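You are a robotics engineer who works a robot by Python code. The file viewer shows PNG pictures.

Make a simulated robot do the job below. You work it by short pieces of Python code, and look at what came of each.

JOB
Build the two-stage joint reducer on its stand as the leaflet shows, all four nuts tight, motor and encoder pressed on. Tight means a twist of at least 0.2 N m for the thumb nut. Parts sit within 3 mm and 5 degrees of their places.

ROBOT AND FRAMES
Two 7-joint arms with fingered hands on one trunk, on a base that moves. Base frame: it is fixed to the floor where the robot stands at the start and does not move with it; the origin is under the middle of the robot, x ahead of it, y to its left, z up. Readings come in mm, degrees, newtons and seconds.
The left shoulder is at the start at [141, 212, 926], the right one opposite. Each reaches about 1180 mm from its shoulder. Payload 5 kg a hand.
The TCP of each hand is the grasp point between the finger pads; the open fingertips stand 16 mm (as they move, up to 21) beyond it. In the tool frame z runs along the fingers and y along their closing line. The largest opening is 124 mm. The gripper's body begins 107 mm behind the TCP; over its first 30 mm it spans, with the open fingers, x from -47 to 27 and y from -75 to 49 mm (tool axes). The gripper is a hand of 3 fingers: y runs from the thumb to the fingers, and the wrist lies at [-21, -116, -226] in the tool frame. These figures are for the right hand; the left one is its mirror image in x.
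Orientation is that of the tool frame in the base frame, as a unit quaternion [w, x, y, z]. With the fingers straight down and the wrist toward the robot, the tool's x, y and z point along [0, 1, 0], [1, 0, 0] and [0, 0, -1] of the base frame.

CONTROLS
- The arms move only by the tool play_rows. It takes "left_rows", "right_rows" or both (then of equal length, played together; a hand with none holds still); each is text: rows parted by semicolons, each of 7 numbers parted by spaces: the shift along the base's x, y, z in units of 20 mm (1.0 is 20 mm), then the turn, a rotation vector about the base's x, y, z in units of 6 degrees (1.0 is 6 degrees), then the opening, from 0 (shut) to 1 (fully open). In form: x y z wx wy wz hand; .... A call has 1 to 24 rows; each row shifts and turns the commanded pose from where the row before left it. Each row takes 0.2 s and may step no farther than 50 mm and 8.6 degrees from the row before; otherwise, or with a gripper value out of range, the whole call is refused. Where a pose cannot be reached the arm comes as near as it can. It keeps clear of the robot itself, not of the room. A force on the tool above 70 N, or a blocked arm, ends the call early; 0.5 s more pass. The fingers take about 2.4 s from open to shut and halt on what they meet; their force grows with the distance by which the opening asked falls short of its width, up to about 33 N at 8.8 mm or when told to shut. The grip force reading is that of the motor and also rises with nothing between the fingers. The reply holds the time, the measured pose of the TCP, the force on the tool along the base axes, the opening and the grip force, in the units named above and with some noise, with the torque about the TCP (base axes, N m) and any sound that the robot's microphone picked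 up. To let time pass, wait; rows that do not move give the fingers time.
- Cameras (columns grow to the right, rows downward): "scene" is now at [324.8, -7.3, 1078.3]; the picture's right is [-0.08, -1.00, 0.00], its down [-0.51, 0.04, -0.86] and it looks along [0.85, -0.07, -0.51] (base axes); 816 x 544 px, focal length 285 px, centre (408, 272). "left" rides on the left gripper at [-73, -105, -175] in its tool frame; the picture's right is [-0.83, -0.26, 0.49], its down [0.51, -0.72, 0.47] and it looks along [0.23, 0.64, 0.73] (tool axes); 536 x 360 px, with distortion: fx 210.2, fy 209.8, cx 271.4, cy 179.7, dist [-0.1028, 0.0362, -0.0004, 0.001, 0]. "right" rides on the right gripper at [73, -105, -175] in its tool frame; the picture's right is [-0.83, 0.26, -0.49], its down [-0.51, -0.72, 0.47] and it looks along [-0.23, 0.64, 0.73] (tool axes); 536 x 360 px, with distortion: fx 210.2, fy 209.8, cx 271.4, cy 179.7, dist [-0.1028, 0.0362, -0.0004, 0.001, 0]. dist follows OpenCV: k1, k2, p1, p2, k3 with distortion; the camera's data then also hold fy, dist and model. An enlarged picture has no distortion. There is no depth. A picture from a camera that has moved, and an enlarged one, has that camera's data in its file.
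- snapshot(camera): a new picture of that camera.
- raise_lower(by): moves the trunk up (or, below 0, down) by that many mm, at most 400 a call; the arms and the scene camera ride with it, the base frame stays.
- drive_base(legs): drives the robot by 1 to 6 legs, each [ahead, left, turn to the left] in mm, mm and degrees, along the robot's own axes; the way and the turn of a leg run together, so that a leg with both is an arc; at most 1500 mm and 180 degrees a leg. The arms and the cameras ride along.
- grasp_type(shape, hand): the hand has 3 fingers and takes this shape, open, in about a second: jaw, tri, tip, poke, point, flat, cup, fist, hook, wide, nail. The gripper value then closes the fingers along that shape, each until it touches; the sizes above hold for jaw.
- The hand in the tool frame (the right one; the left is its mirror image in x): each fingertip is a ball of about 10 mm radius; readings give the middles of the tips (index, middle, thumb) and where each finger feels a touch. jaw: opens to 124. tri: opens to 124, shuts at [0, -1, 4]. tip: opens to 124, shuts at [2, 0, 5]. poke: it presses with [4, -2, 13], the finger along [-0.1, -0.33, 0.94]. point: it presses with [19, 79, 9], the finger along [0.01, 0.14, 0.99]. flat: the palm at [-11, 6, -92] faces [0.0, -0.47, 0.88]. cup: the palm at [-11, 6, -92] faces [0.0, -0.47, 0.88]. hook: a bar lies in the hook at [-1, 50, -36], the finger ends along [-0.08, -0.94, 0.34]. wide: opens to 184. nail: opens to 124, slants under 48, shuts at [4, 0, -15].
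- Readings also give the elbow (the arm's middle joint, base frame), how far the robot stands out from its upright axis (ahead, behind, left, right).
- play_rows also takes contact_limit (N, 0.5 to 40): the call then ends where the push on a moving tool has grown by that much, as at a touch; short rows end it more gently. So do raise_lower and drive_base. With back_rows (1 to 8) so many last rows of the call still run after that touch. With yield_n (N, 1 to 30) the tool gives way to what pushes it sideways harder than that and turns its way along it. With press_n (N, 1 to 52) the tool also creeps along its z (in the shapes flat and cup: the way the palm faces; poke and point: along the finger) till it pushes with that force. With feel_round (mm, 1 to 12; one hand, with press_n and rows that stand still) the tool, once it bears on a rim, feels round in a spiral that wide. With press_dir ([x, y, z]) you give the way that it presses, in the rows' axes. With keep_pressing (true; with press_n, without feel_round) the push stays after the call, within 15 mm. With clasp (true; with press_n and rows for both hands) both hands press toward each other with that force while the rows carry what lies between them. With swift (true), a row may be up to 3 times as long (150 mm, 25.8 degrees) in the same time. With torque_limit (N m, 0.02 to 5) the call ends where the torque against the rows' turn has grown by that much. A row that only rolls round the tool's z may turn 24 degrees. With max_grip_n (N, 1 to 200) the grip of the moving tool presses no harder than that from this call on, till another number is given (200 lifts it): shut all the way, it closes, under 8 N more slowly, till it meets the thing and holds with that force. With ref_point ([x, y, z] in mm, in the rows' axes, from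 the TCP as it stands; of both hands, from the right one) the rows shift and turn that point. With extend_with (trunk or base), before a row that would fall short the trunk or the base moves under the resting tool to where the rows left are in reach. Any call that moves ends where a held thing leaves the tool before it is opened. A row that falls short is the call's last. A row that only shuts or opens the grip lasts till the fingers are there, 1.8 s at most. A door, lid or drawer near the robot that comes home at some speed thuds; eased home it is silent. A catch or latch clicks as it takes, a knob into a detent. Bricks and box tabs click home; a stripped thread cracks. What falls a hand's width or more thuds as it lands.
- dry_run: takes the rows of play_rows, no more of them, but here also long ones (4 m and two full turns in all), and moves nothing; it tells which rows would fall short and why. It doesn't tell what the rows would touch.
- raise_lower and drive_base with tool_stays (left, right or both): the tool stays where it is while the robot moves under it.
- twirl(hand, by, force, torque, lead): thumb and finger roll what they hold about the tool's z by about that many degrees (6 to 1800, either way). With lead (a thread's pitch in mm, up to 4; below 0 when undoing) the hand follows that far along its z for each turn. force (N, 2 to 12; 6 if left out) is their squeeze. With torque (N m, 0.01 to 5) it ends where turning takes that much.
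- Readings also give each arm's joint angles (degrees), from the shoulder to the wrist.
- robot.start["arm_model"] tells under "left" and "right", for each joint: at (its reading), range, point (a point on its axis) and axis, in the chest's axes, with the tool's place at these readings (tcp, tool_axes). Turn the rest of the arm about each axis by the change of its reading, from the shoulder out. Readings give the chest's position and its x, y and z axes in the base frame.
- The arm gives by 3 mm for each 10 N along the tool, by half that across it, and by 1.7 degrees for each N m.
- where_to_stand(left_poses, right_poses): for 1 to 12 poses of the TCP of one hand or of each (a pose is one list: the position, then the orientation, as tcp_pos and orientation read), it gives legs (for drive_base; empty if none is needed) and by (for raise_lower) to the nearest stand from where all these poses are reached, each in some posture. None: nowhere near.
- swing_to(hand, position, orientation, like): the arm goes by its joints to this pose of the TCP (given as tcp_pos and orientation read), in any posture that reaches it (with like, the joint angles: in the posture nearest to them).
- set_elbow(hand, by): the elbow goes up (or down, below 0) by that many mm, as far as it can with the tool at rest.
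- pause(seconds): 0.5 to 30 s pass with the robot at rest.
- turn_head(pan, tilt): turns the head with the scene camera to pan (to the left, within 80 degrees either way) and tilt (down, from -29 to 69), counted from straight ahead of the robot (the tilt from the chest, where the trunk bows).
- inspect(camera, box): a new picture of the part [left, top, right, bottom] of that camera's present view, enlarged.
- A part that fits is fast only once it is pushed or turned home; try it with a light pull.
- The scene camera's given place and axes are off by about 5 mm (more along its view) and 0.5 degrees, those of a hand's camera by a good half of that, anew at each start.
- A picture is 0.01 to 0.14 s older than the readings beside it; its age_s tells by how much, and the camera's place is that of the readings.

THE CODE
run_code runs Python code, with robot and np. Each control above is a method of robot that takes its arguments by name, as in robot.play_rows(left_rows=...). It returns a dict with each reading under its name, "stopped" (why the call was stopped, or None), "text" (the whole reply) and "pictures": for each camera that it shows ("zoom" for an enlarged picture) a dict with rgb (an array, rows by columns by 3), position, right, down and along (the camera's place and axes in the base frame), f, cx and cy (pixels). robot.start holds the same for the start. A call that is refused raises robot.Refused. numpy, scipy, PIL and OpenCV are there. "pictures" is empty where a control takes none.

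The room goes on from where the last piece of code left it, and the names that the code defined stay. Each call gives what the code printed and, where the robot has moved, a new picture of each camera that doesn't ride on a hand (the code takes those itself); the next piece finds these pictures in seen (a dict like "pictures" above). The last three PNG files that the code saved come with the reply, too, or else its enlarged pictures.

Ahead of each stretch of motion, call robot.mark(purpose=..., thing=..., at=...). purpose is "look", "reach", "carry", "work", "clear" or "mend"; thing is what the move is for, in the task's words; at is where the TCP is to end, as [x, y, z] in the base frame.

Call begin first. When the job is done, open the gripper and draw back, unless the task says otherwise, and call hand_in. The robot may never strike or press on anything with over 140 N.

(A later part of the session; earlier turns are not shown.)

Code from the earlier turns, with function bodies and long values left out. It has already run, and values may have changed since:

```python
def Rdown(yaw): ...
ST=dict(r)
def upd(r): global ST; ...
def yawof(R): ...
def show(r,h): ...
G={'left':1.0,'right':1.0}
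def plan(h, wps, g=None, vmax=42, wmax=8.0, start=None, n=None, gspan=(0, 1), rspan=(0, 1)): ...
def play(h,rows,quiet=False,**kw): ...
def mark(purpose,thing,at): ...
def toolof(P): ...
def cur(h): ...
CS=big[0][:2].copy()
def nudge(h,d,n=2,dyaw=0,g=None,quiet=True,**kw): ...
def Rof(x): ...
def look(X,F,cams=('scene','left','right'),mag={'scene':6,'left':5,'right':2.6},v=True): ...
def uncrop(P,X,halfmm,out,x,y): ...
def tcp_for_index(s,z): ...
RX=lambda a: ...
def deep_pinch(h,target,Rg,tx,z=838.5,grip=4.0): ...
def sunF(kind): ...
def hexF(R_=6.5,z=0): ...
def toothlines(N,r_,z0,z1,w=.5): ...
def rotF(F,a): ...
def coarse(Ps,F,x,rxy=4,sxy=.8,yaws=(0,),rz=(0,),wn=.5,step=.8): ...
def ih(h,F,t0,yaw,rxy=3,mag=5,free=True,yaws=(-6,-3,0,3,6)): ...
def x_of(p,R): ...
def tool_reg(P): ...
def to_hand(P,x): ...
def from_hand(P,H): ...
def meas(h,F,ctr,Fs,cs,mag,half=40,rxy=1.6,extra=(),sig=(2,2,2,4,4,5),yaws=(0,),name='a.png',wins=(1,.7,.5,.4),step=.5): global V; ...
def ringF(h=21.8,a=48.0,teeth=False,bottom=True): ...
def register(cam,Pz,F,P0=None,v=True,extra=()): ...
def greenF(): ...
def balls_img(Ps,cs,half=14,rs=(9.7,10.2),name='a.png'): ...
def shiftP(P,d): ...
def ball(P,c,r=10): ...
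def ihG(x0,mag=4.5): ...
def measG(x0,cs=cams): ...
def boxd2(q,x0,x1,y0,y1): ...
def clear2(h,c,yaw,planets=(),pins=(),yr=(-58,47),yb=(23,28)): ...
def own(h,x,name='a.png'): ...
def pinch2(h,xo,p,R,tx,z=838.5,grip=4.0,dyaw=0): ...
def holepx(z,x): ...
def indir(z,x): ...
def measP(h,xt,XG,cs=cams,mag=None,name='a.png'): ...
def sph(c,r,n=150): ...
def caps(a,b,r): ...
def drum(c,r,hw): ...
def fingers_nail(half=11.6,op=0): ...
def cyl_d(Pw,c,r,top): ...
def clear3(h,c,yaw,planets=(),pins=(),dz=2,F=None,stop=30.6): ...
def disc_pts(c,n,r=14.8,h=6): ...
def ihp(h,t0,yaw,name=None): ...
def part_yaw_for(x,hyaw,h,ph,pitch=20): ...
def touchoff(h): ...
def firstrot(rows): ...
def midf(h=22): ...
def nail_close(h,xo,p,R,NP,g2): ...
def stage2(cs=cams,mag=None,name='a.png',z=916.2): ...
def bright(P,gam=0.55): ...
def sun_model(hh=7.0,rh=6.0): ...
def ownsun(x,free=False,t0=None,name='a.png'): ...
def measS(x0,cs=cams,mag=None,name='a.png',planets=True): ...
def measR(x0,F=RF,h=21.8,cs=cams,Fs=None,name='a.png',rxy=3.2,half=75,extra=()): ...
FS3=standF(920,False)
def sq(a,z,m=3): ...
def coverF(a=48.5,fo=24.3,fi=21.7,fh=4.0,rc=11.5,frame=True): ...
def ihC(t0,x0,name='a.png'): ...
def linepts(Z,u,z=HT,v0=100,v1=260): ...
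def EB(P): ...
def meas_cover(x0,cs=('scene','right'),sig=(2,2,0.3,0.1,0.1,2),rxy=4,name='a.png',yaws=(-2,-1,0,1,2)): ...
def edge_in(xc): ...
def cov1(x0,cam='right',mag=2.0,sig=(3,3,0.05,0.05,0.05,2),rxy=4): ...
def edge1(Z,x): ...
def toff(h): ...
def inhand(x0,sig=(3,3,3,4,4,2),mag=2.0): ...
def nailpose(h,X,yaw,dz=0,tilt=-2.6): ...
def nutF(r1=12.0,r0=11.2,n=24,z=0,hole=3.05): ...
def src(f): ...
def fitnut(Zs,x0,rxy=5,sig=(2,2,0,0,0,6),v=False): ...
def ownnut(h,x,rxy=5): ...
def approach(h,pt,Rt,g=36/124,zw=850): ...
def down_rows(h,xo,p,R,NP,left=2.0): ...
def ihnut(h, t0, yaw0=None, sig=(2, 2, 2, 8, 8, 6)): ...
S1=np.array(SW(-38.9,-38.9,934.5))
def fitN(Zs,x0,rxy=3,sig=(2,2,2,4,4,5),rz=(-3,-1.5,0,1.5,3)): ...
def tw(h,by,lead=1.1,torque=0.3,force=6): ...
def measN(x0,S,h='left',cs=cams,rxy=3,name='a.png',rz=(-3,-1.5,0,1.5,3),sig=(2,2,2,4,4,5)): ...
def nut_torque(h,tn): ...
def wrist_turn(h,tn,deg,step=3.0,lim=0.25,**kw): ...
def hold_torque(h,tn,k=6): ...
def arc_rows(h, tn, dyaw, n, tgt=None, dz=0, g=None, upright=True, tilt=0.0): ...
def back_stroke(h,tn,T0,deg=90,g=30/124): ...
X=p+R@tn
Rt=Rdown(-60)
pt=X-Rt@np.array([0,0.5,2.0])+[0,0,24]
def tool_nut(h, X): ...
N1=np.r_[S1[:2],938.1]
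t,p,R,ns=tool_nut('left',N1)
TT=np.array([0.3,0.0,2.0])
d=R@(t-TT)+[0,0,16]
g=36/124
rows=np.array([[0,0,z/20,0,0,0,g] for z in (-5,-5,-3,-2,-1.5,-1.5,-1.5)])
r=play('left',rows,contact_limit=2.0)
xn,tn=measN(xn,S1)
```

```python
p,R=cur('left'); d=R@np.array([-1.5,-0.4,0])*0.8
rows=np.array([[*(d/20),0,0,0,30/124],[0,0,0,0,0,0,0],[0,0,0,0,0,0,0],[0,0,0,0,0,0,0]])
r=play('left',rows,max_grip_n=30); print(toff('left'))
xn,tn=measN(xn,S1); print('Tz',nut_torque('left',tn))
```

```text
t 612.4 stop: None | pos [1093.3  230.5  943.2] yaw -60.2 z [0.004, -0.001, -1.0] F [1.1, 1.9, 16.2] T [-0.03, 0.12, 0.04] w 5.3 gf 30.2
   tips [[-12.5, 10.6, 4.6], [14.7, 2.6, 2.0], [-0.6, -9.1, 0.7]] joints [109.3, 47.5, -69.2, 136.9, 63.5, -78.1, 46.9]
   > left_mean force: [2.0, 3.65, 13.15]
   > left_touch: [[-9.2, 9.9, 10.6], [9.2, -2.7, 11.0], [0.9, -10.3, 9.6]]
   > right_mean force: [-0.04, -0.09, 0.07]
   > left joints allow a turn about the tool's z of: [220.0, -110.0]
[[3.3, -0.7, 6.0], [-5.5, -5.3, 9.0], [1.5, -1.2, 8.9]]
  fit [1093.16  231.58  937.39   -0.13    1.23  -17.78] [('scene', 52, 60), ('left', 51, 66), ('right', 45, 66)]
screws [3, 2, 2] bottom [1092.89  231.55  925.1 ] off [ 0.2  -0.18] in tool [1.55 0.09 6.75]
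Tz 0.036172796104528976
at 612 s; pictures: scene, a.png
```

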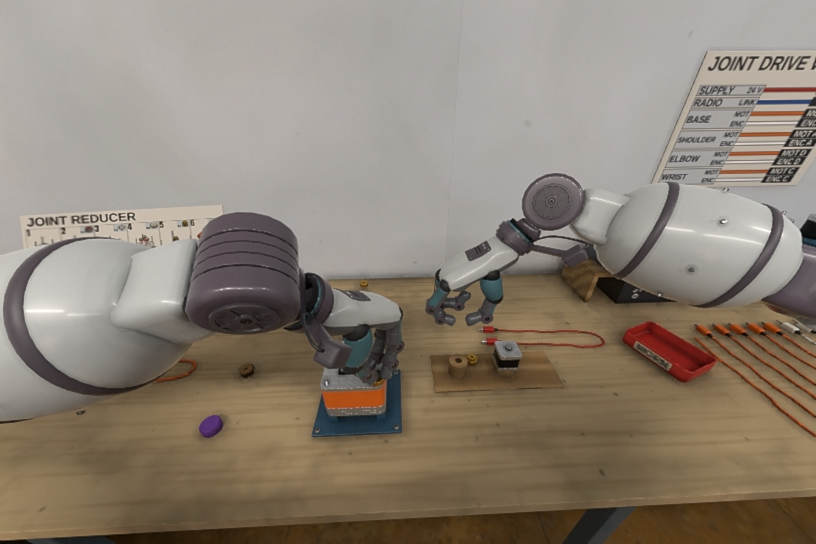

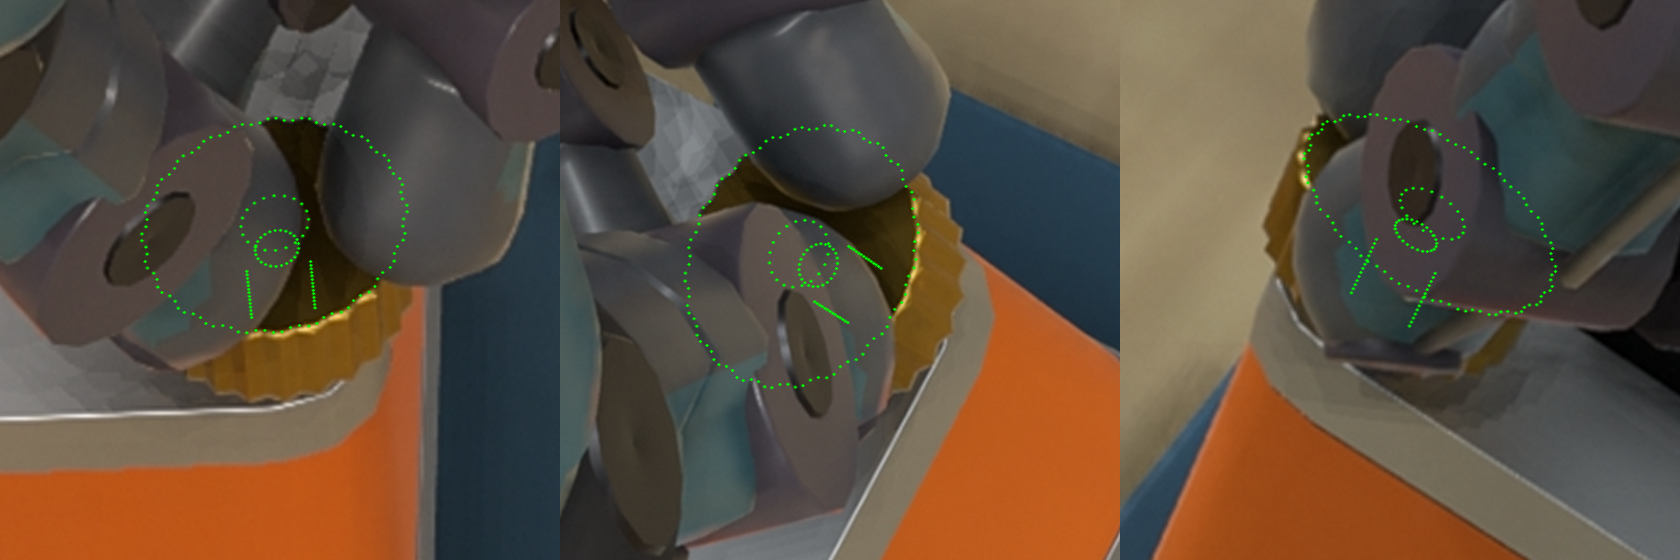

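```python
rows=np.array([[0,0,6/20,0,0,0,20/124],[0,0,8/20,0,0,0,36/124],[0,0,6/20,0,0,0,40/124]])
r=play('left',rows,max_grip_n=200,quiet=True)
r=robot.grasp_type(shape='nail',hand='left'); upd(r); G['left']=1.0; show(r,'left')
t,p,R,ns=tool_nut('left',N1); print(t,ns)
TL2=np.array([-2.6,-2.4,-20.8])
d=R@(t-TL2)+[0,0,15]; print(d)
g=34/124
rows=np.array([[*(d*f/20),0,0,0,g] for f in (0.0,0.0,0.02,0.03,0.05,0.05,0.05,0.1,0.15,0.25,0.2,0.1)])
r=play('left',rows[1:])
xn,tn=measN(xn+[0,0,0.5,0,0,0],S1)
```

```text
t 614.4 stop: None | pos [1094.4  229.8  957.6] yaw -60.2 z [0.005, -0.003, -1.0] F [0.2, -0.1, -0.1] T [0.03, -0.01, -0.02] w 118.2 gf 0.1
   tips [[-0.9, 71.2, 3.1], [12.8, -5.2, -53.7], [-0.5, -71.8, 2.0]] joints [110.5, 47.2, -68.1, 136.7, 65.4, -79.2, 46.7]
[-0.12 -1.02 19.56] 3
[  3.05   0.05 -25.35]
t 618.7 stop: None | pos [1098.8  232.4  931.1] yaw -60.3 z [0.004, 0.001, -1.0] F [0.2, 0.4, 0.5] T [-0.03, -0.02, 0.03] w 34.6 gf 0.1
   tips [[-4.4, 27.1, -14.2], [12.3, -4.7, -55.9], [-3.3, -28.5, -16.0]] joints [107.9, 47.6, -69.4, 136.6, 62.3, -77.7, 46.1]
   > left joints allow a turn about the tool's z of: [220.0, -110.0]
  fit [1092.99  231.58  937.84    0.98    0.91  -17.72] [('scene', 143, 180), ('left', 144, 169), ('right', 125, 178)]
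screws [3, 3, 2] bottom [1092.8   231.79  925.55] off [0.1  0.06] in tool [-4.   -2.97 -7.48]
at 619 s; pictures: scene, a.png
```

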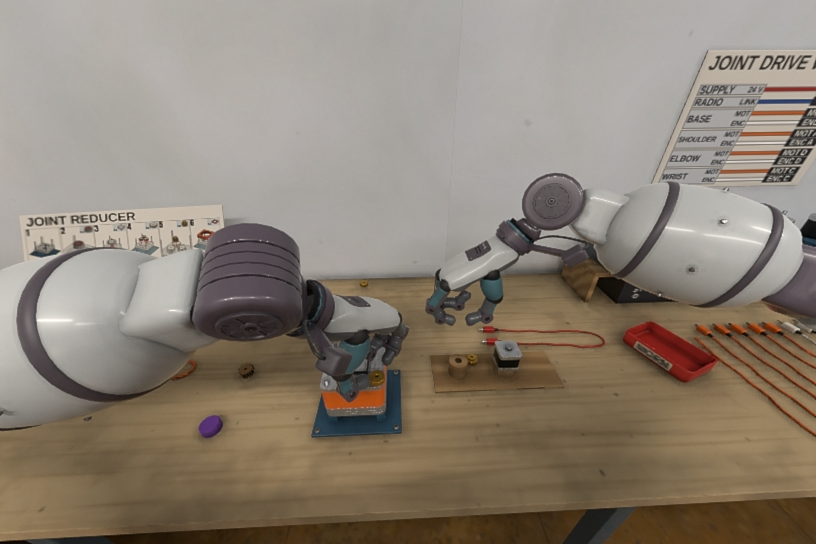

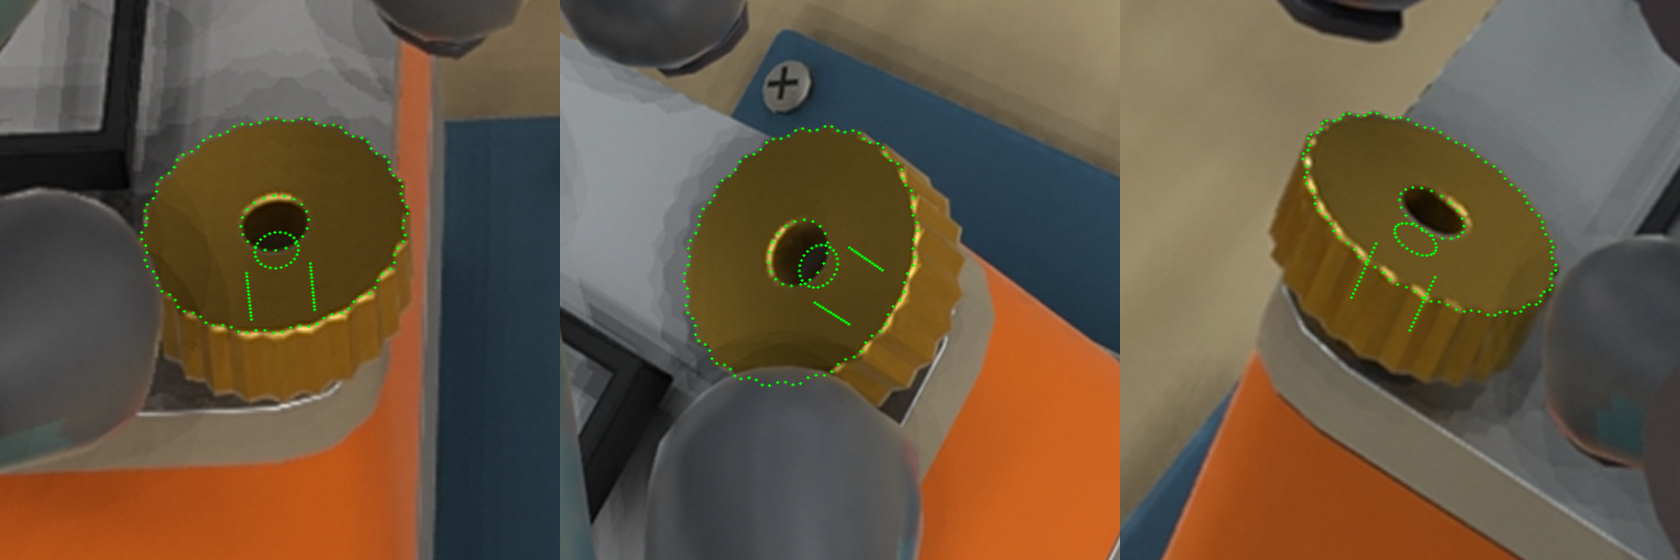

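```python
p,R=cur('left'); d=R@(tn-TL2); print(d)
rows=np.zeros((4,7)); rows[:,6]=g; rows[0,:2]=d[:2]*0.9/20; rows[:,2]=d[2]*np.array([0.3,0.35,0.2,0.15])/20
r=play('left',rows,contact_limit=2.0,quiet=True)
xn,tn=measN(xn,S1)
r=play('left',np.array([[0,0,0,0,0,0,0]]*3),max_grip_n=28); print(toff('left'))
xn,tn=measN(xn,S1); print('Tz',nut_torque('left',tn))
```

```text
[ -1.45  -0.22 -13.32]
  fit [1092.89  231.61  937.96    0.89    0.96  -18.05] [('scene', 143, 181), ('left', 129, 177), ('right', 115, 166)]
screws [3, 3, 2] bottom [1092.68  231.8   925.66] off [-0.01  0.07] in tool [ -0.94  -1.24 -20.77]
t 621.8 stop: None | pos [1095.3  230.9  917.4] yaw -60.3 z [0.005, -0.003, -1.0] F [1.5, -0.2, -0.4] T [-0.05, 0.01, 0.07] w 17.2 gf 27.9
   tips [[-5.1, 16.7, -14.9], [13.0, -5.5, -68.7], [-4.0, -20.6, -17.2]] joints [107.3, 47.8, -71.0, 136.9, 60.4, -76.6, 46.6]
   > left_mean force: [0.26, -0.33, 0.22]
   > left_touch: [[-5.0, 10.8, -14.7], -, [-2.7, -12.2, -15.9]]
   > right_mean force: [-0.03, -0.03, -0.23]
   > left joints allow a turn about the tool's z of: [220.0, -110.0]
[[0.1, -5.9, 0.2], [nan, nan, nan], [1.3, 8.4, 1.3]]
  fit [1092.78  231.77  937.92   -0.32    1.58  -17.87] [('scene', 116, 138), ('left', 119, 134), ('right', 84, 129)]
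screws [3, 2, 2] bottom [1092.44  231.71  925.62] off [-0.25 -0.02] in tool [ -1.28  -1.68 -20.88]
Tz 0.06955192117233616
at 622 s; pictures: scene, a.png
```

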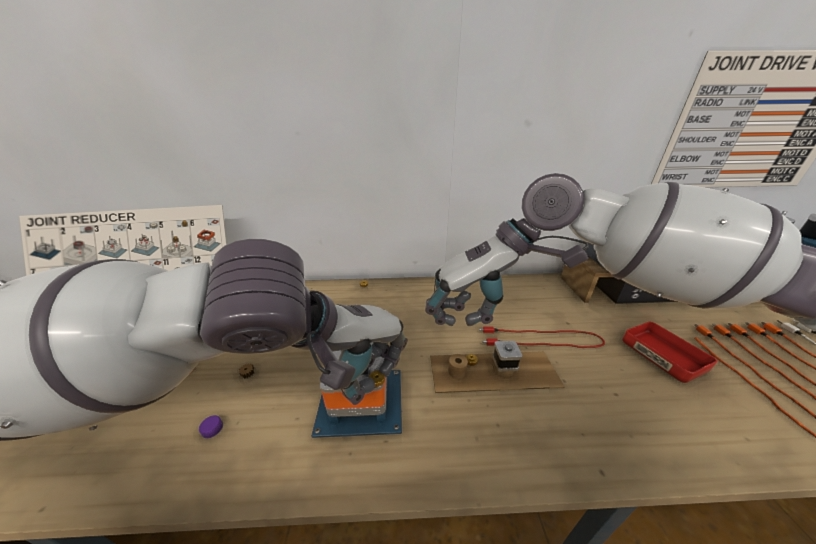

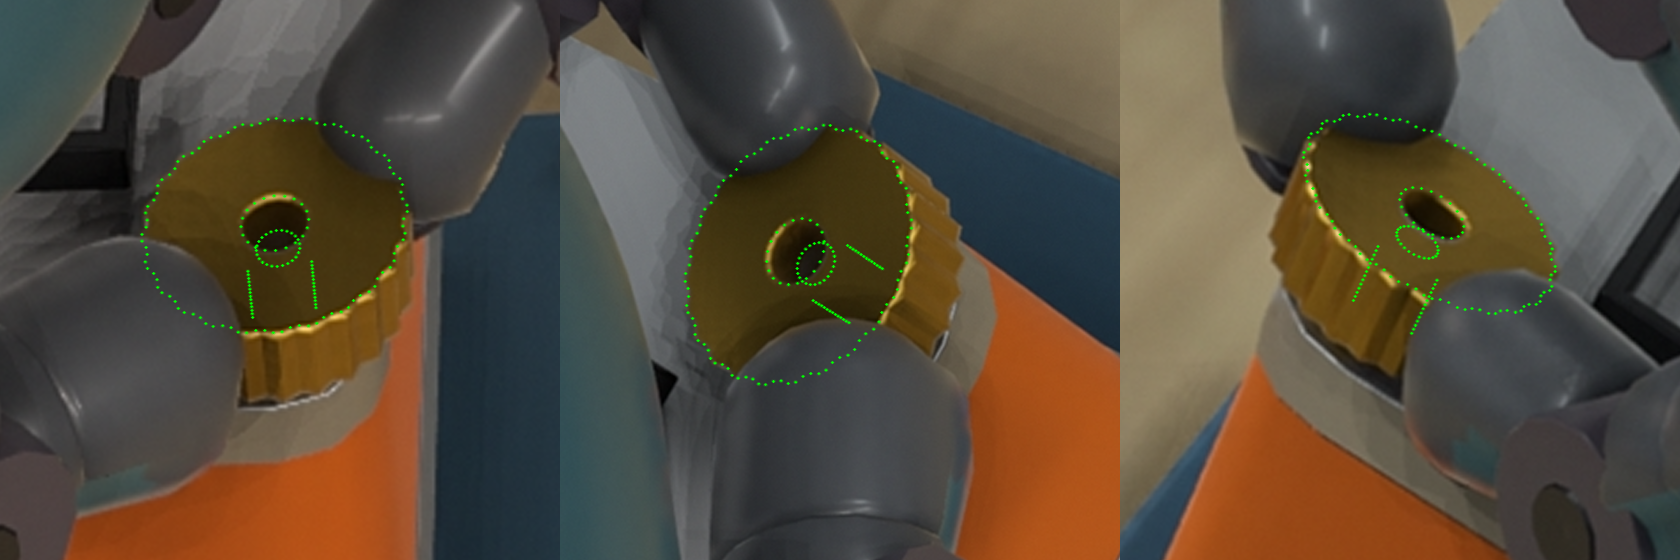

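```python
def step_turn(h,tn,deg,lim=None,n=2):
    a=arc_rows(h,tn,-deg,n,g=G[h],upright=False)
    a=np.vstack([a,[[0,0,0,0,0,0,G[h]]]*2])
    r=play(h,a,quiet=True,**({'torque_limit':lim} if lim else {}))
    print('yaw',round(yawof(cur(h)[1]),1),'F',ST.get(h+'_mean force'),'T',ST[h+'_ft_torque'],'Tz nut',round(nut_torque(h,tn),3),'w',ST[h+'_grip_width'],'gf',ST[h+'_finger_force'],ST[h+'_fingertips'][0],ST[h+'_fingertips'][2],r['stopped'])
    return r
step_turn('left',tn,7); xn,tn=measN(xn,S1)
if nut_torque('left',tn)<0.28:
    step_turn('left',tn,7); xn,tn=measN(xn,S1)
```

```text
yaw -67.1 F [1.21, -0.75, -0.38] T [0.03, 0.03, 0.19] Tz nut 0.19 w 17.5 gf 28.4 [-5.1, 16.7, -14.9] [-5.0, -21.6, -17.9] None
  fit [1092.87  231.72  937.74   -0.27    1.29  -18.28] [('scene', 99, 136), ('left', 119, 140), ('right', 96, 133)]
screws [3, 2, 2] bottom [1092.59  231.66  925.44] off [-0.1  -0.06] in tool [ -1.47  -1.2  -19.92]
yaw -74.0 F [-3.31, -2.98, 0.28] T [0.02, -0.09, 0.17] Tz nut 0.162 w 15.6 gf 27.9 [-10.6, 15.7, -14.2] [-4.5, -20.0, -16.3] None
  fit [1092.9   231.82  937.87   -0.26    1.54  -19.76] [('scene', 110, 140), ('left', 111, 132), ('right', 61, 102)]
screws [2, 2, 2] bottom [1092.57  231.76  925.57] off [-0.12  0.04] in tool [  1.05  -2.45 -19.57]
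at 624 s; pictures: scene, a.png
```

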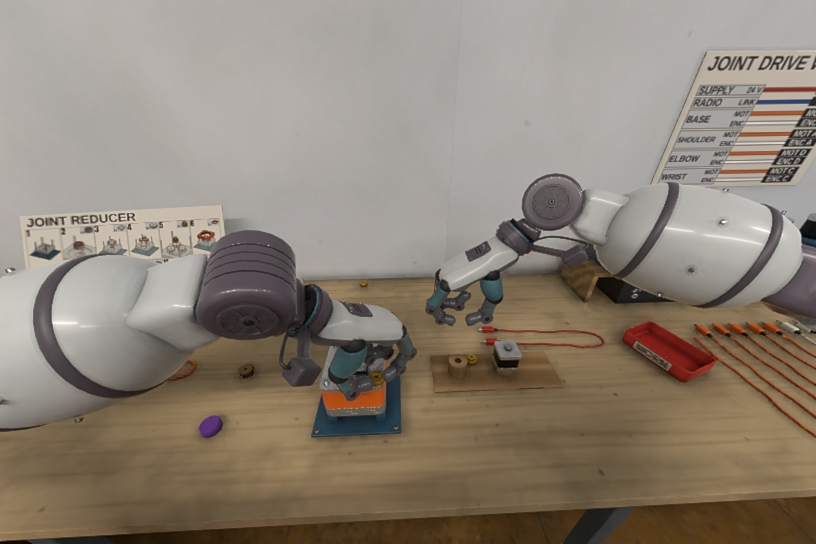

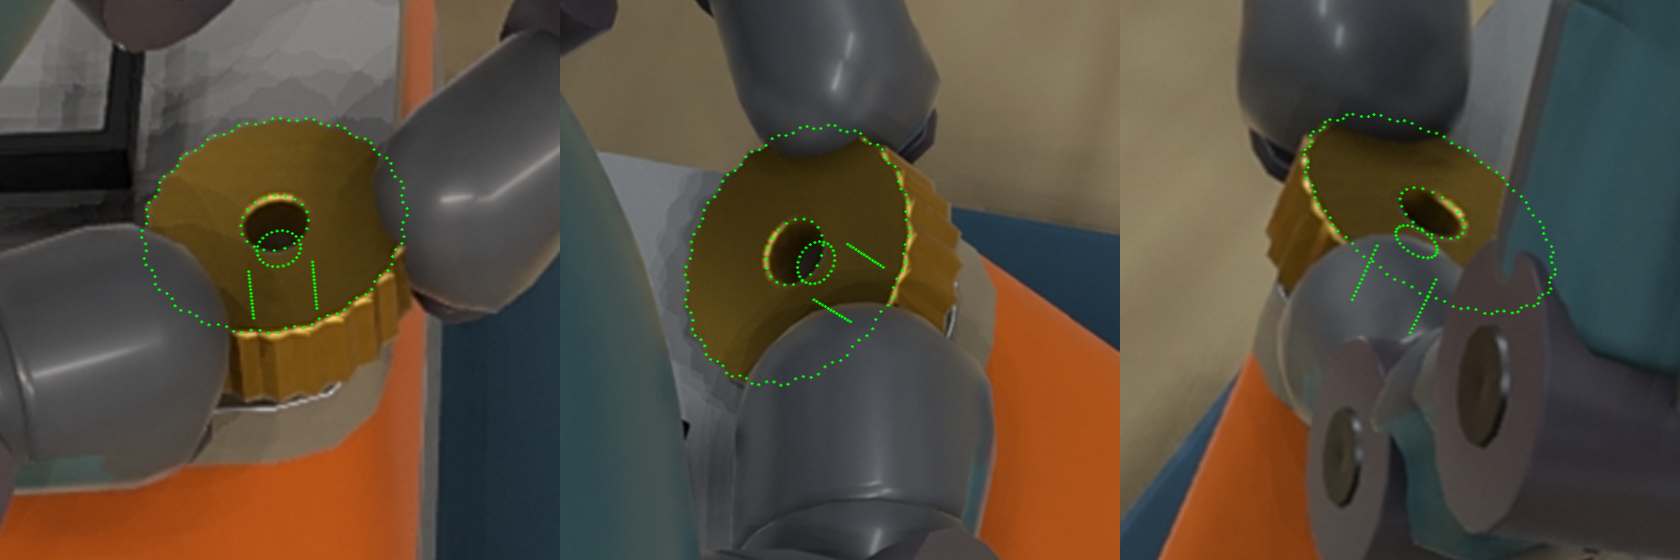

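```python
r=play('left',np.array([[0,0,0,0,0,0,30/124],[0,0,0,0,0,0,30/124]]),max_grip_n=200,quiet=True)
xn,tn=measN(xn,S1)
p,R=cur('left'); d=R@(tn-np.array([-3.1,-2.2,-20.6]))*0.8; print(d)
r=nudge('left',d,n=1)
xn,tn=measN(xn,S1)
```

```text
fit [1092.99  231.82  937.99    0.02    1.56  -19.71] [('scene', 138, 179), ('left', 154, 177), ('right', 122, 178)]
screws [2, 2, 2] bottom [1092.66  231.82  925.69] off [-0.04  0.09] in tool [  2.05  -2.7  -20.71]
[3.85 1.51 0.11]
  fit [1092.93  231.79  938.09   -0.11    1.49  -19.6 ] [('scene', 138, 179), ('left', 153, 176), ('right', 135, 178)]
screws [3, 2, 2] bottom [1092.61  231.77  925.79] off [-0.09  0.04] in tool [ -4.58  -1.66 -18.59]
at 627 s; pictures: scene, a.png
```

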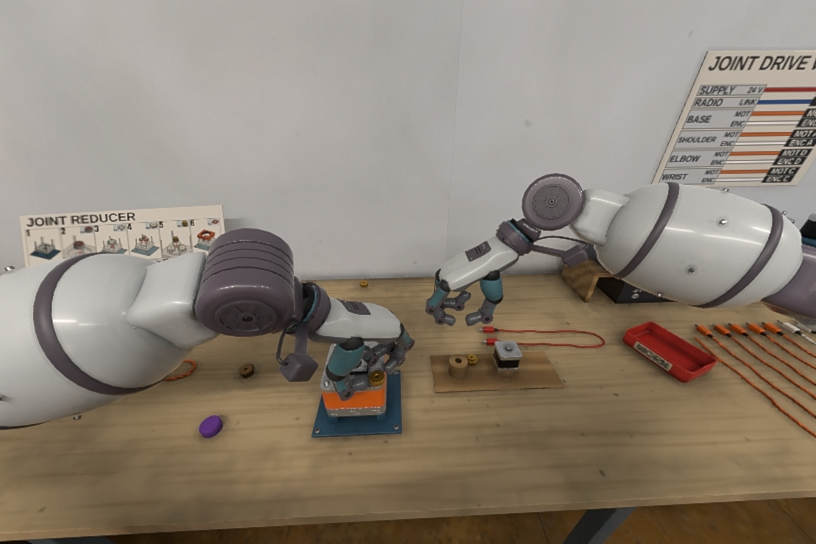

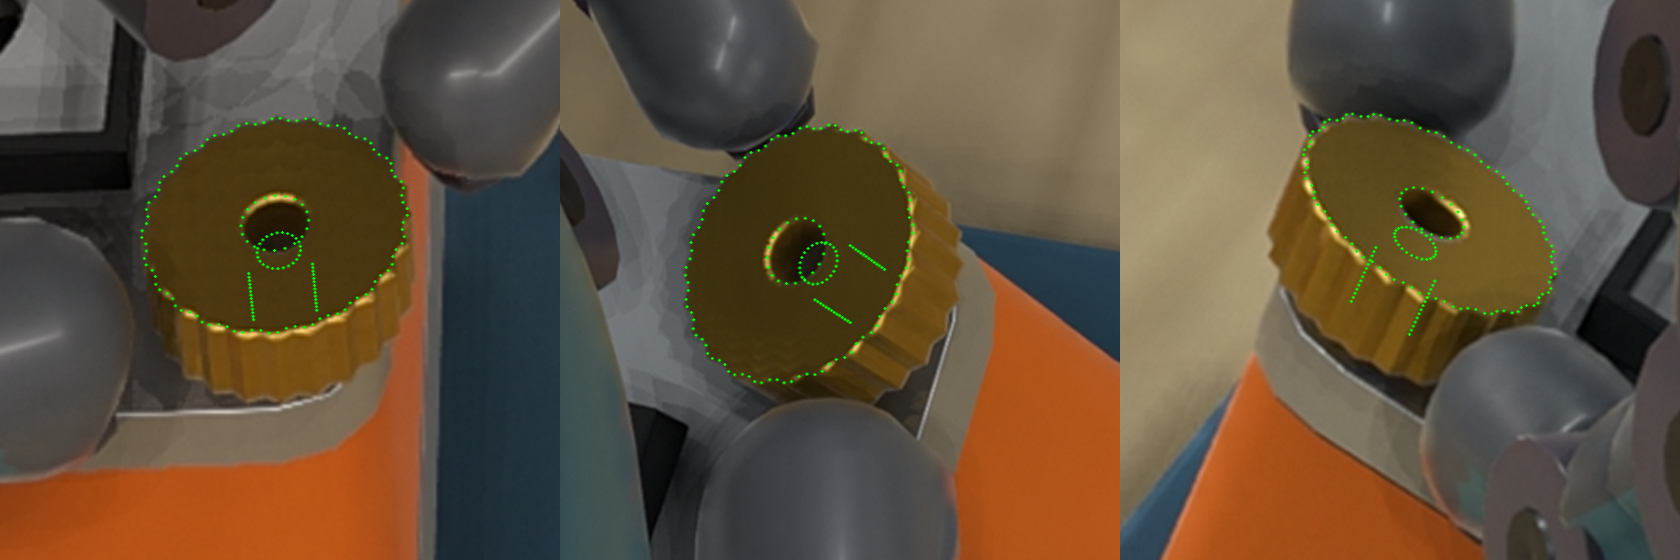

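```python
p,R=cur('left'); d=R@((tn-np.array([-3.1,-2.2,-20.6]))*[0.6,0.3,0.9]); print(d)
r=nudge('left',d,n=1)
xn,tn=measN(xn,S1)
```

```text
[-0.8  -0.4  -1.81]
  fit [1092.92  231.75  937.83    0.16    1.39  -19.51] [('scene', 141, 180), ('left', 152, 176), ('right', 125, 178)]
screws [3, 2, 2] bottom [1092.62  231.79  925.53] off [-0.07  0.06] in tool [ -5.61  -1.87 -22.04]
at 628 s; pictures: scene, a.png
```

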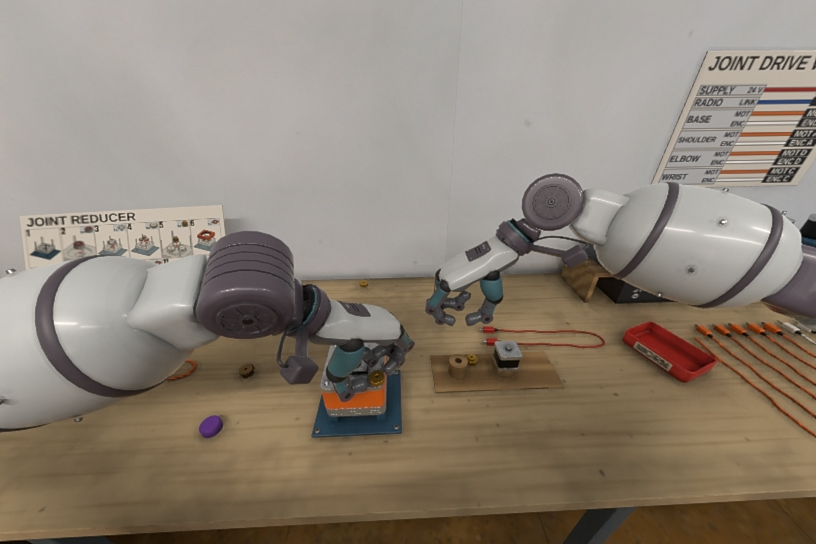

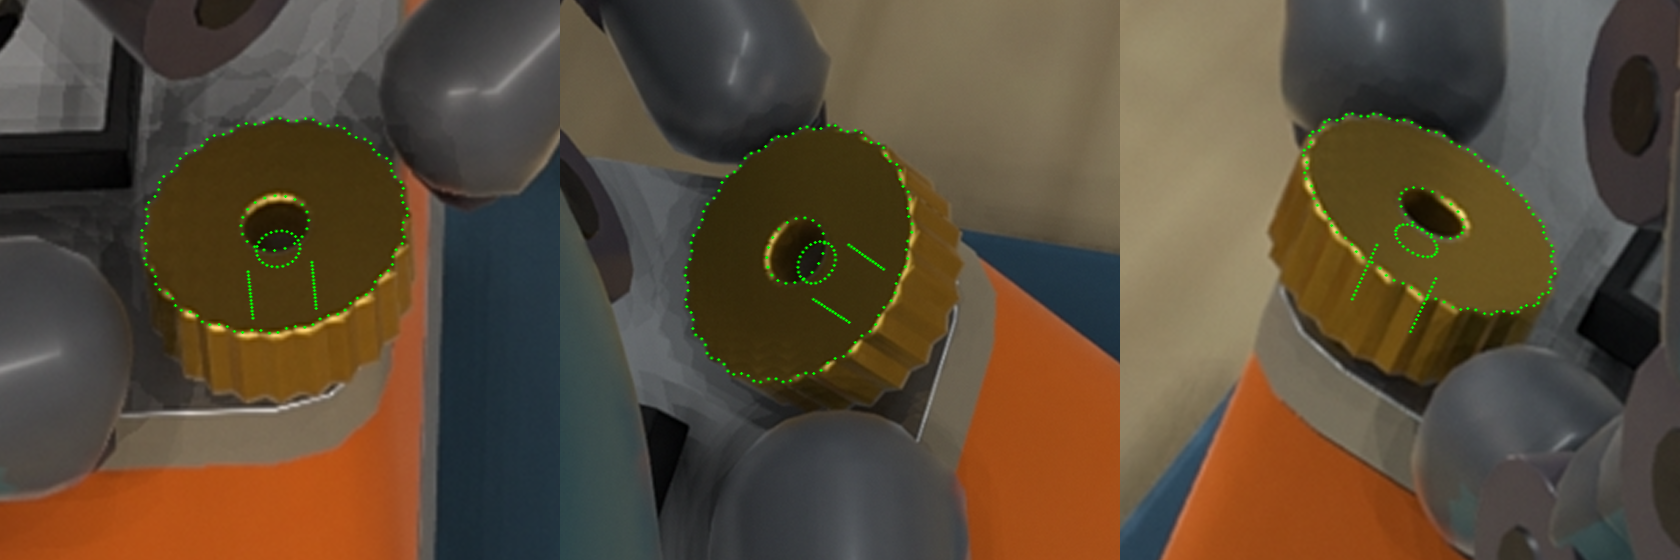

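```python
p,R=cur('left'); d=R@np.array([-1.7,0,0])+[0,0,0.5]
r=nudge('left',d,n=1)
xn,tn=measN(xn,S1)
if abs(tn[0]+3.1)<1.0:
    r=play('left',np.array([[0,0,0,0,0,0,0]]*3),max_grip_n=200); print(toff('left'))
    xn,tn=measN(xn,S1); print('Tz',nut_torque('left',tn))
```

```text
fit [1092.95  231.7   937.87    0.8     0.87  -17.24] [('scene', 143, 178), ('left', 149, 173), ('right', 119, 180)]
screws [3, 2, 2] bottom [1092.76  231.87  925.58] off [0.06 0.14] in tool [ -2.8   -0.92 -22.06]
t 635.3 stop: None | pos [1096.3  231.8  917.6] yaw -74.1 z [0.008, -0.001, -1.0] F [0.3, 2.7, 3.1] T [-0.06, 0.03, -0.06] w 19.8 gf 11.5
   tips [[-4.7, 21.0, -14.1], [13.3, -3.7, -56.9], [-2.0, -17.8, -16.5]] joints [106.6, 49.5, -70.1, 134.0, 68.8, -69.7, 29.1]
   > left_mean force: [0.7, 0.43, 1.82]
   > left_touch: [-, -, [-2.9, -14.3, -11.6]]
   > right_mean force: [0.01, -0.03, -0.02]
   > left joints allow a turn about the tool's z of: [210.0, -140.0]
[[nan, nan, nan], [nan, nan, nan], [-0.9, 3.5, 4.9]]
  fit [1093.12  231.64  937.61    1.42    0.66  -17.61] [('scene', 115, 158), ('left', 130, 154), ('right', 107, 145)]
screws [3, 2, 2] bottom [1092.98  231.95  925.32] off [0.29 0.22] in tool [ -3.87   0.94 -20.54]
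Tz -0.05979533393226201
at 635 s; pictures: scene, a.png
```

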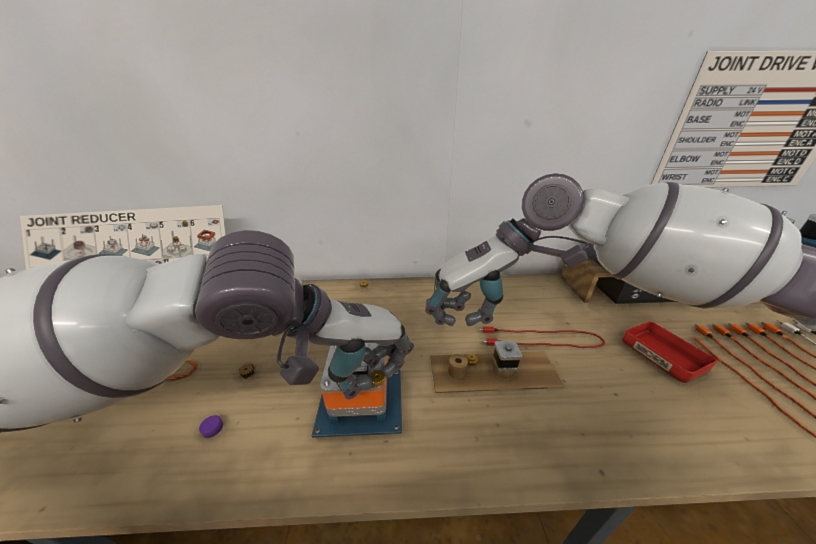

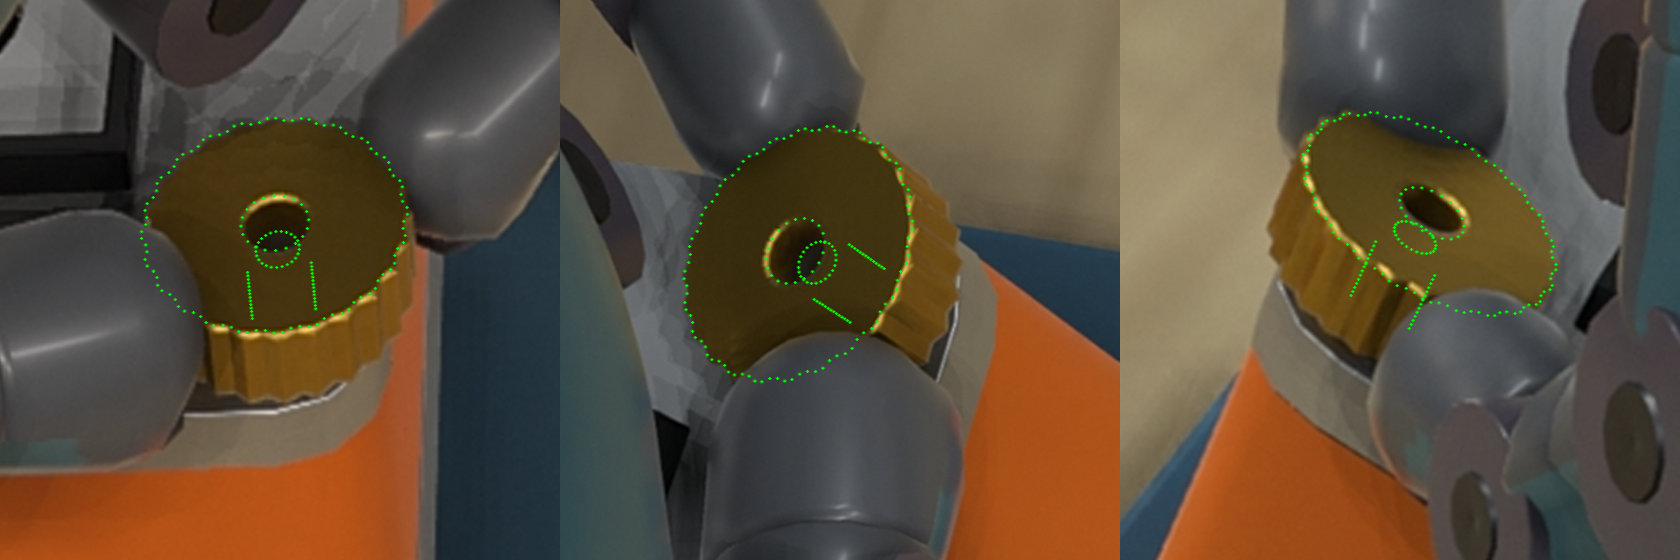

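```python
p,R=cur('left'); d=R@np.array([0,1.5,0])+[0,0,1.3]
r=play('left',np.array([[*(d/20),0,0,0,24/124],[0,0,0,0,0,0,0],[0,0,0,0,0,0,0],[0,0,0,0,0,0,0]]),max_grip_n=31); print(toff('left'))
xn,tn=measN(xn,S1); print('Tz',nut_torque('left',tn))
```

```text
t 636.8 stop: None | pos [1096.2  230.7  916. ] yaw -74.3 z [0.008, -0.001, -1.0] F [-2.0, 2.5, 0.2] T [-0.07, -0.05, 0.04] w 11.9 gf 30.6
   tips [[-6.0, 14.5, -14.8], [12.5, -4.8, -69.5], [-3.1, -17.8, -16.3]] joints [106.6, 49.3, -70.1, 134.0, 68.5, -69.8, 29.2]
   > left_mean force: [-2.11, 1.73, 0.2]
   > left_touch: [[-5.2, 12.4, -14.9], -, [-2.2, -12.8, -17.2]]
   > right_mean force: [0.07, 0.01, 0.17]
   > left joints allow a turn about the tool's z of: [210.0, -140.0]
[[0.8, -2.1, -0.1], [nan, nan, nan], [0.9, 5.0, -0.9]]
  fit [1093.33  231.46  937.31    0.75    0.94  -16.66] [('scene', 106, 130), ('left', 106, 122), ('right', 65, 115)]
screws [3, 2, 2] bottom [1093.13  231.62  925.01] off [ 0.43 -0.11] in tool [ -1.46  -1.54 -21.13]
Tz 0.04109623651281442
at 637 s; pictures: scene, a.png
```

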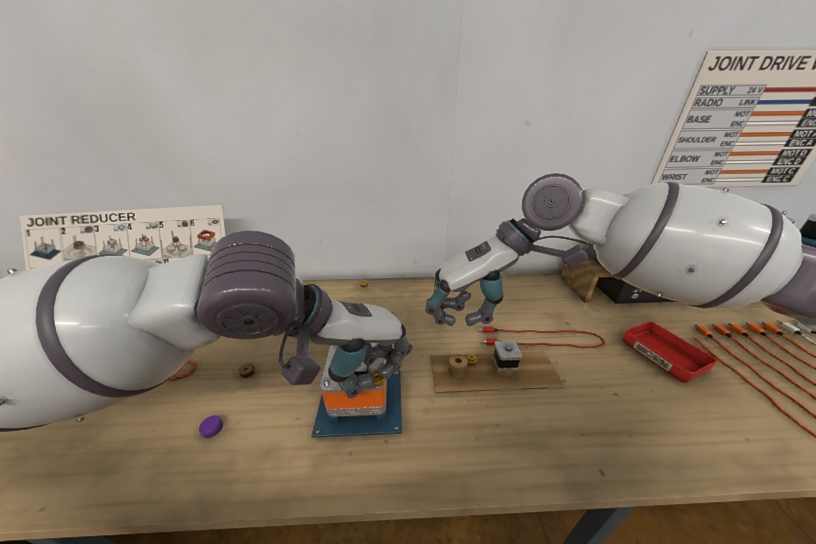

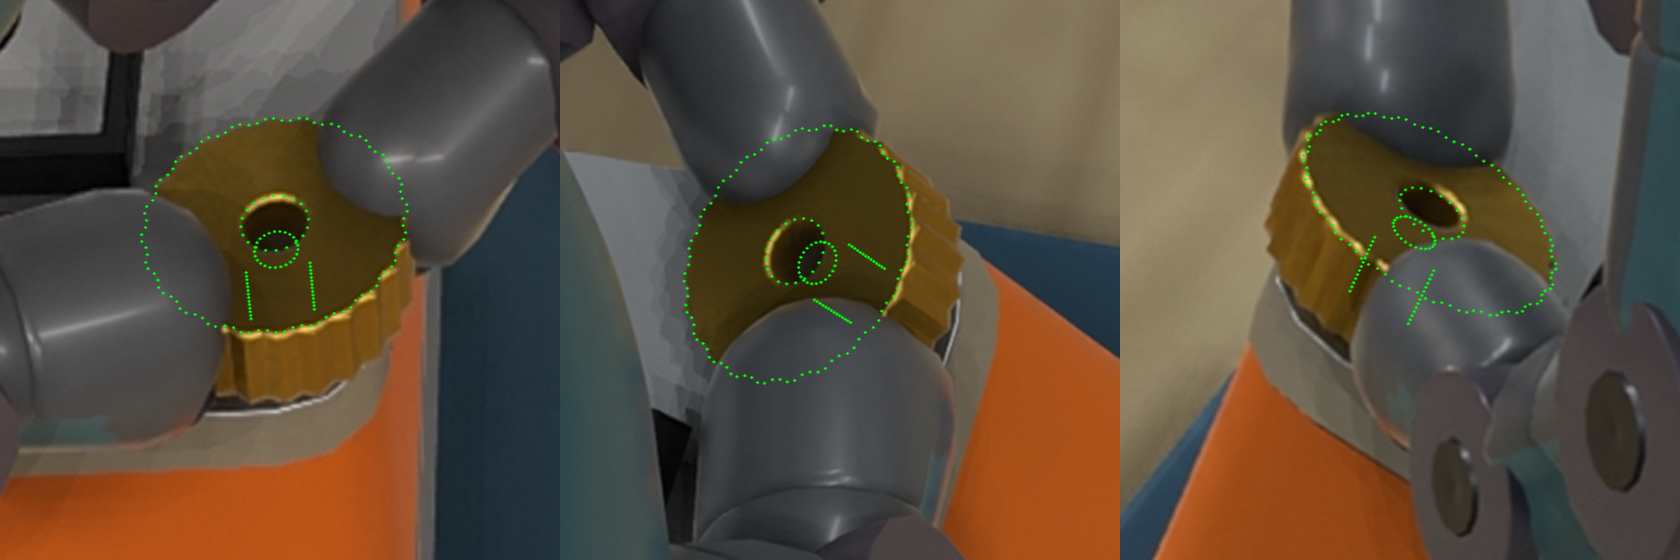

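```python
for i in range(3):
    step_turn('left',tn,5 if i==0 else 4); 
    tz=nut_torque('left',tn); F=np.array(ST['left_mean force'])
    if tz>0.27 or np.hypot(F[0],F[1])>7: break
xn,tn=measN(xn,S1)
```

```text
yaw -79.1 F [1.54, 2.83, 0.58] T [-0.14, 0.01, 0.11] Tz nut 0.117 w 11.5 gf 30.9 [-4.5, 15.1, -14.6] [-4.7, -17.0, -16.8] None
yaw -83.1 F [1.22, 2.66, 0.25] T [-0.11, 0.01, 0.21] Tz nut 0.217 w 11.6 gf 30.7 [-4.5, 15.1, -14.6] [-4.4, -17.0, -17.2] None
yaw -86.8 F [2.84, 0.82, -0.03] T [-0.06, 0.0, 0.28] Tz nut 0.286 w 12.0 gf 30.8 [-4.5, 15.1, -14.6] [-4.4, -17.0, -17.2] None
  fit [1093.29  231.48  937.39    0.76    0.77  -20.6 ] [('scene', 98, 128), ('left', 98, 123), ('right', 47, 80)]
screws [2, 3, 2] bottom [1093.12  231.64  925.09] off [ 0.43 -0.09] in tool [ -2.52  -0.81 -20.34]
at 640 s; pictures: scene, a.png
```

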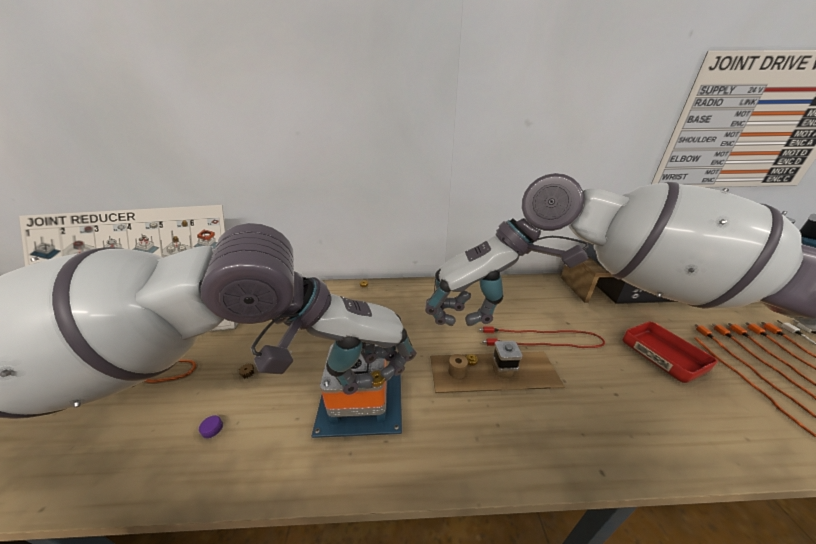

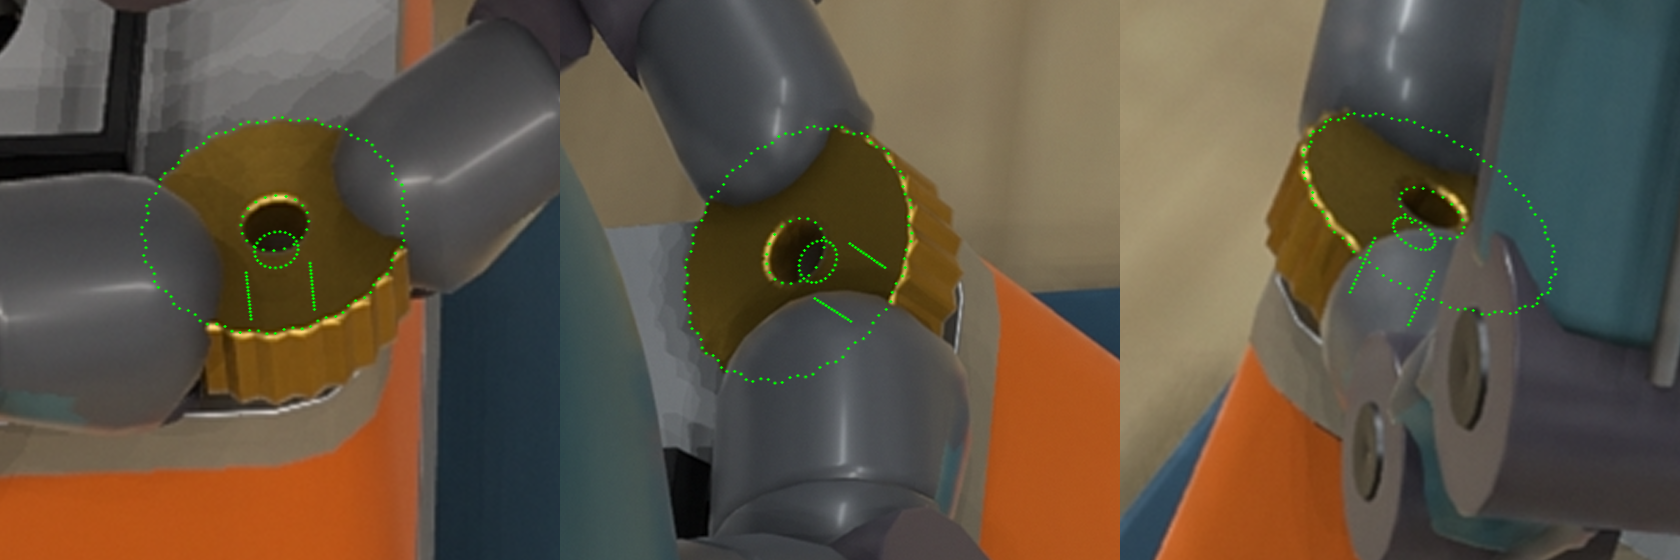

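```python
step_turn('left',tn,3)
r=robot.pause(seconds=0.5); upd(r); print(ST['left_ft_torque'],nut_torque('left',tn))
xn,tn=measN(xn,S1)
```

```text
yaw -90.1 F [2.55, -0.28, -0.49] T [0.0, -0.02, 0.28] Tz nut 0.282 w 11.8 gf 31.2 [-4.5, 15.1, -14.6] [-4.4, -17.2, -16.7] None
[-0.05, 0.06, 0.27] 0.26949377334448205
  fit [1093.19  231.53  937.38    1.04    1.17  -24.42] [('scene', 105, 135), ('left', 92, 122), ('right', 50, 89)]
screws [2, 3, 2] bottom [1092.93  231.75  925.08] off [0.24 0.02] in tool [ -3.12  -2.52 -20.54]
at 641 s; pictures: scene, a.png
```

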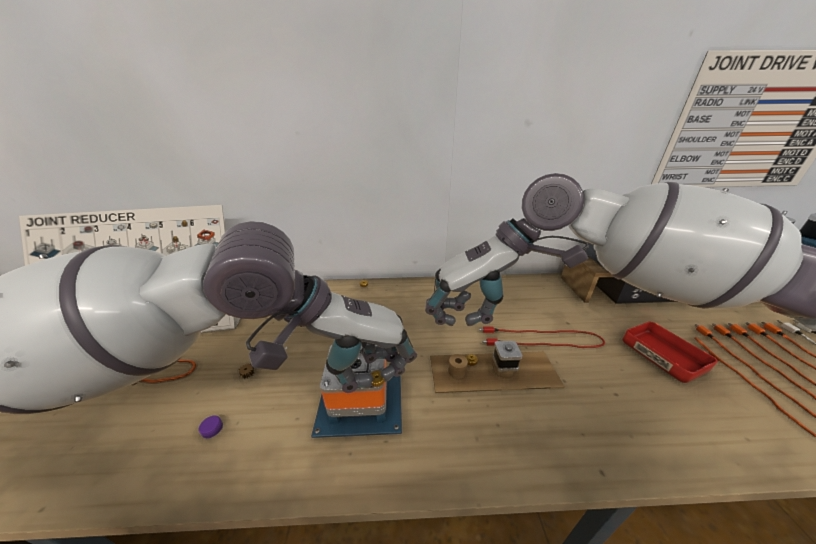

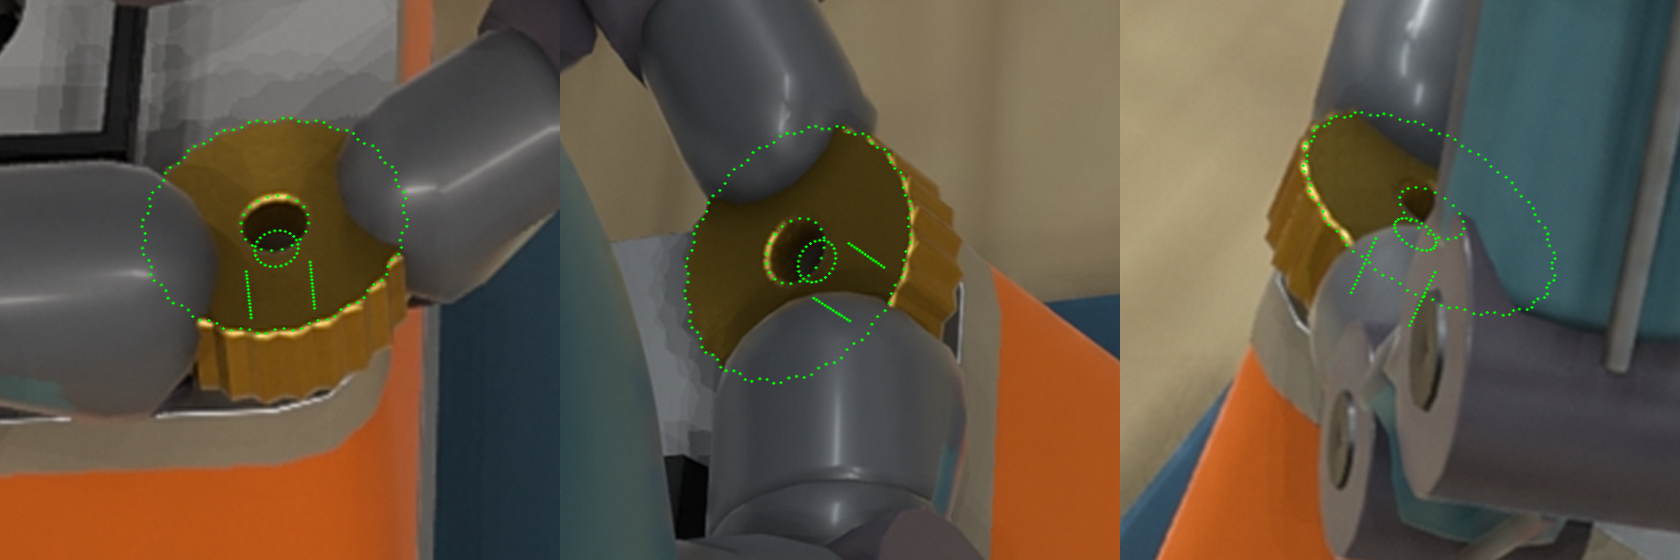

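```python
for i in range(2):
    step_turn('left',tn,5); tz=nut_torque('left',tn); F=np.array(ST['left_mean force'])
    xn,tn=measN(xn-[0,0,0,0,0,4],S1,cs=('scene','left'))
    if tz>0.33 or np.hypot(F[0],F[1])>7: break
```

```text
yaw -94.7 F [2.08, -2.16, -1.0] T [-0.04, -0.02, 0.32] Tz nut 0.32 w 11.7 gf 31.1 [-4.5, 15.1, -14.6] [-4.4, -17.2, -16.7] None
  fit [1093.45  231.36  937.06    0.22    1.52  -28.34] [('scene', 95, 130), ('left', 91, 121)]
screws [2, 3] bottom [1093.13  231.4   924.76] off [ 0.43 -0.32] in tool [ -3.08  -2.36 -20.63]
yaw -99.9 F [1.46, -2.01, 0.27] T [0.0, 0.05, 0.11] Tz nut 0.109 w 10.8 gf 30.8 [-4.5, 15.1, -14.6] [2.3, -14.8, -16.8] None
  fit [1093.28  231.52  937.34    0.68    1.55  -33.26] [('scene', 101, 126), ('left', 90, 126)]
screws [2, 3] bottom [1092.95  231.66  925.05] off [ 0.25 -0.06] in tool [ -4.24  -2.65 -20.16]
at 643 s; pictures: scene, a.png
```

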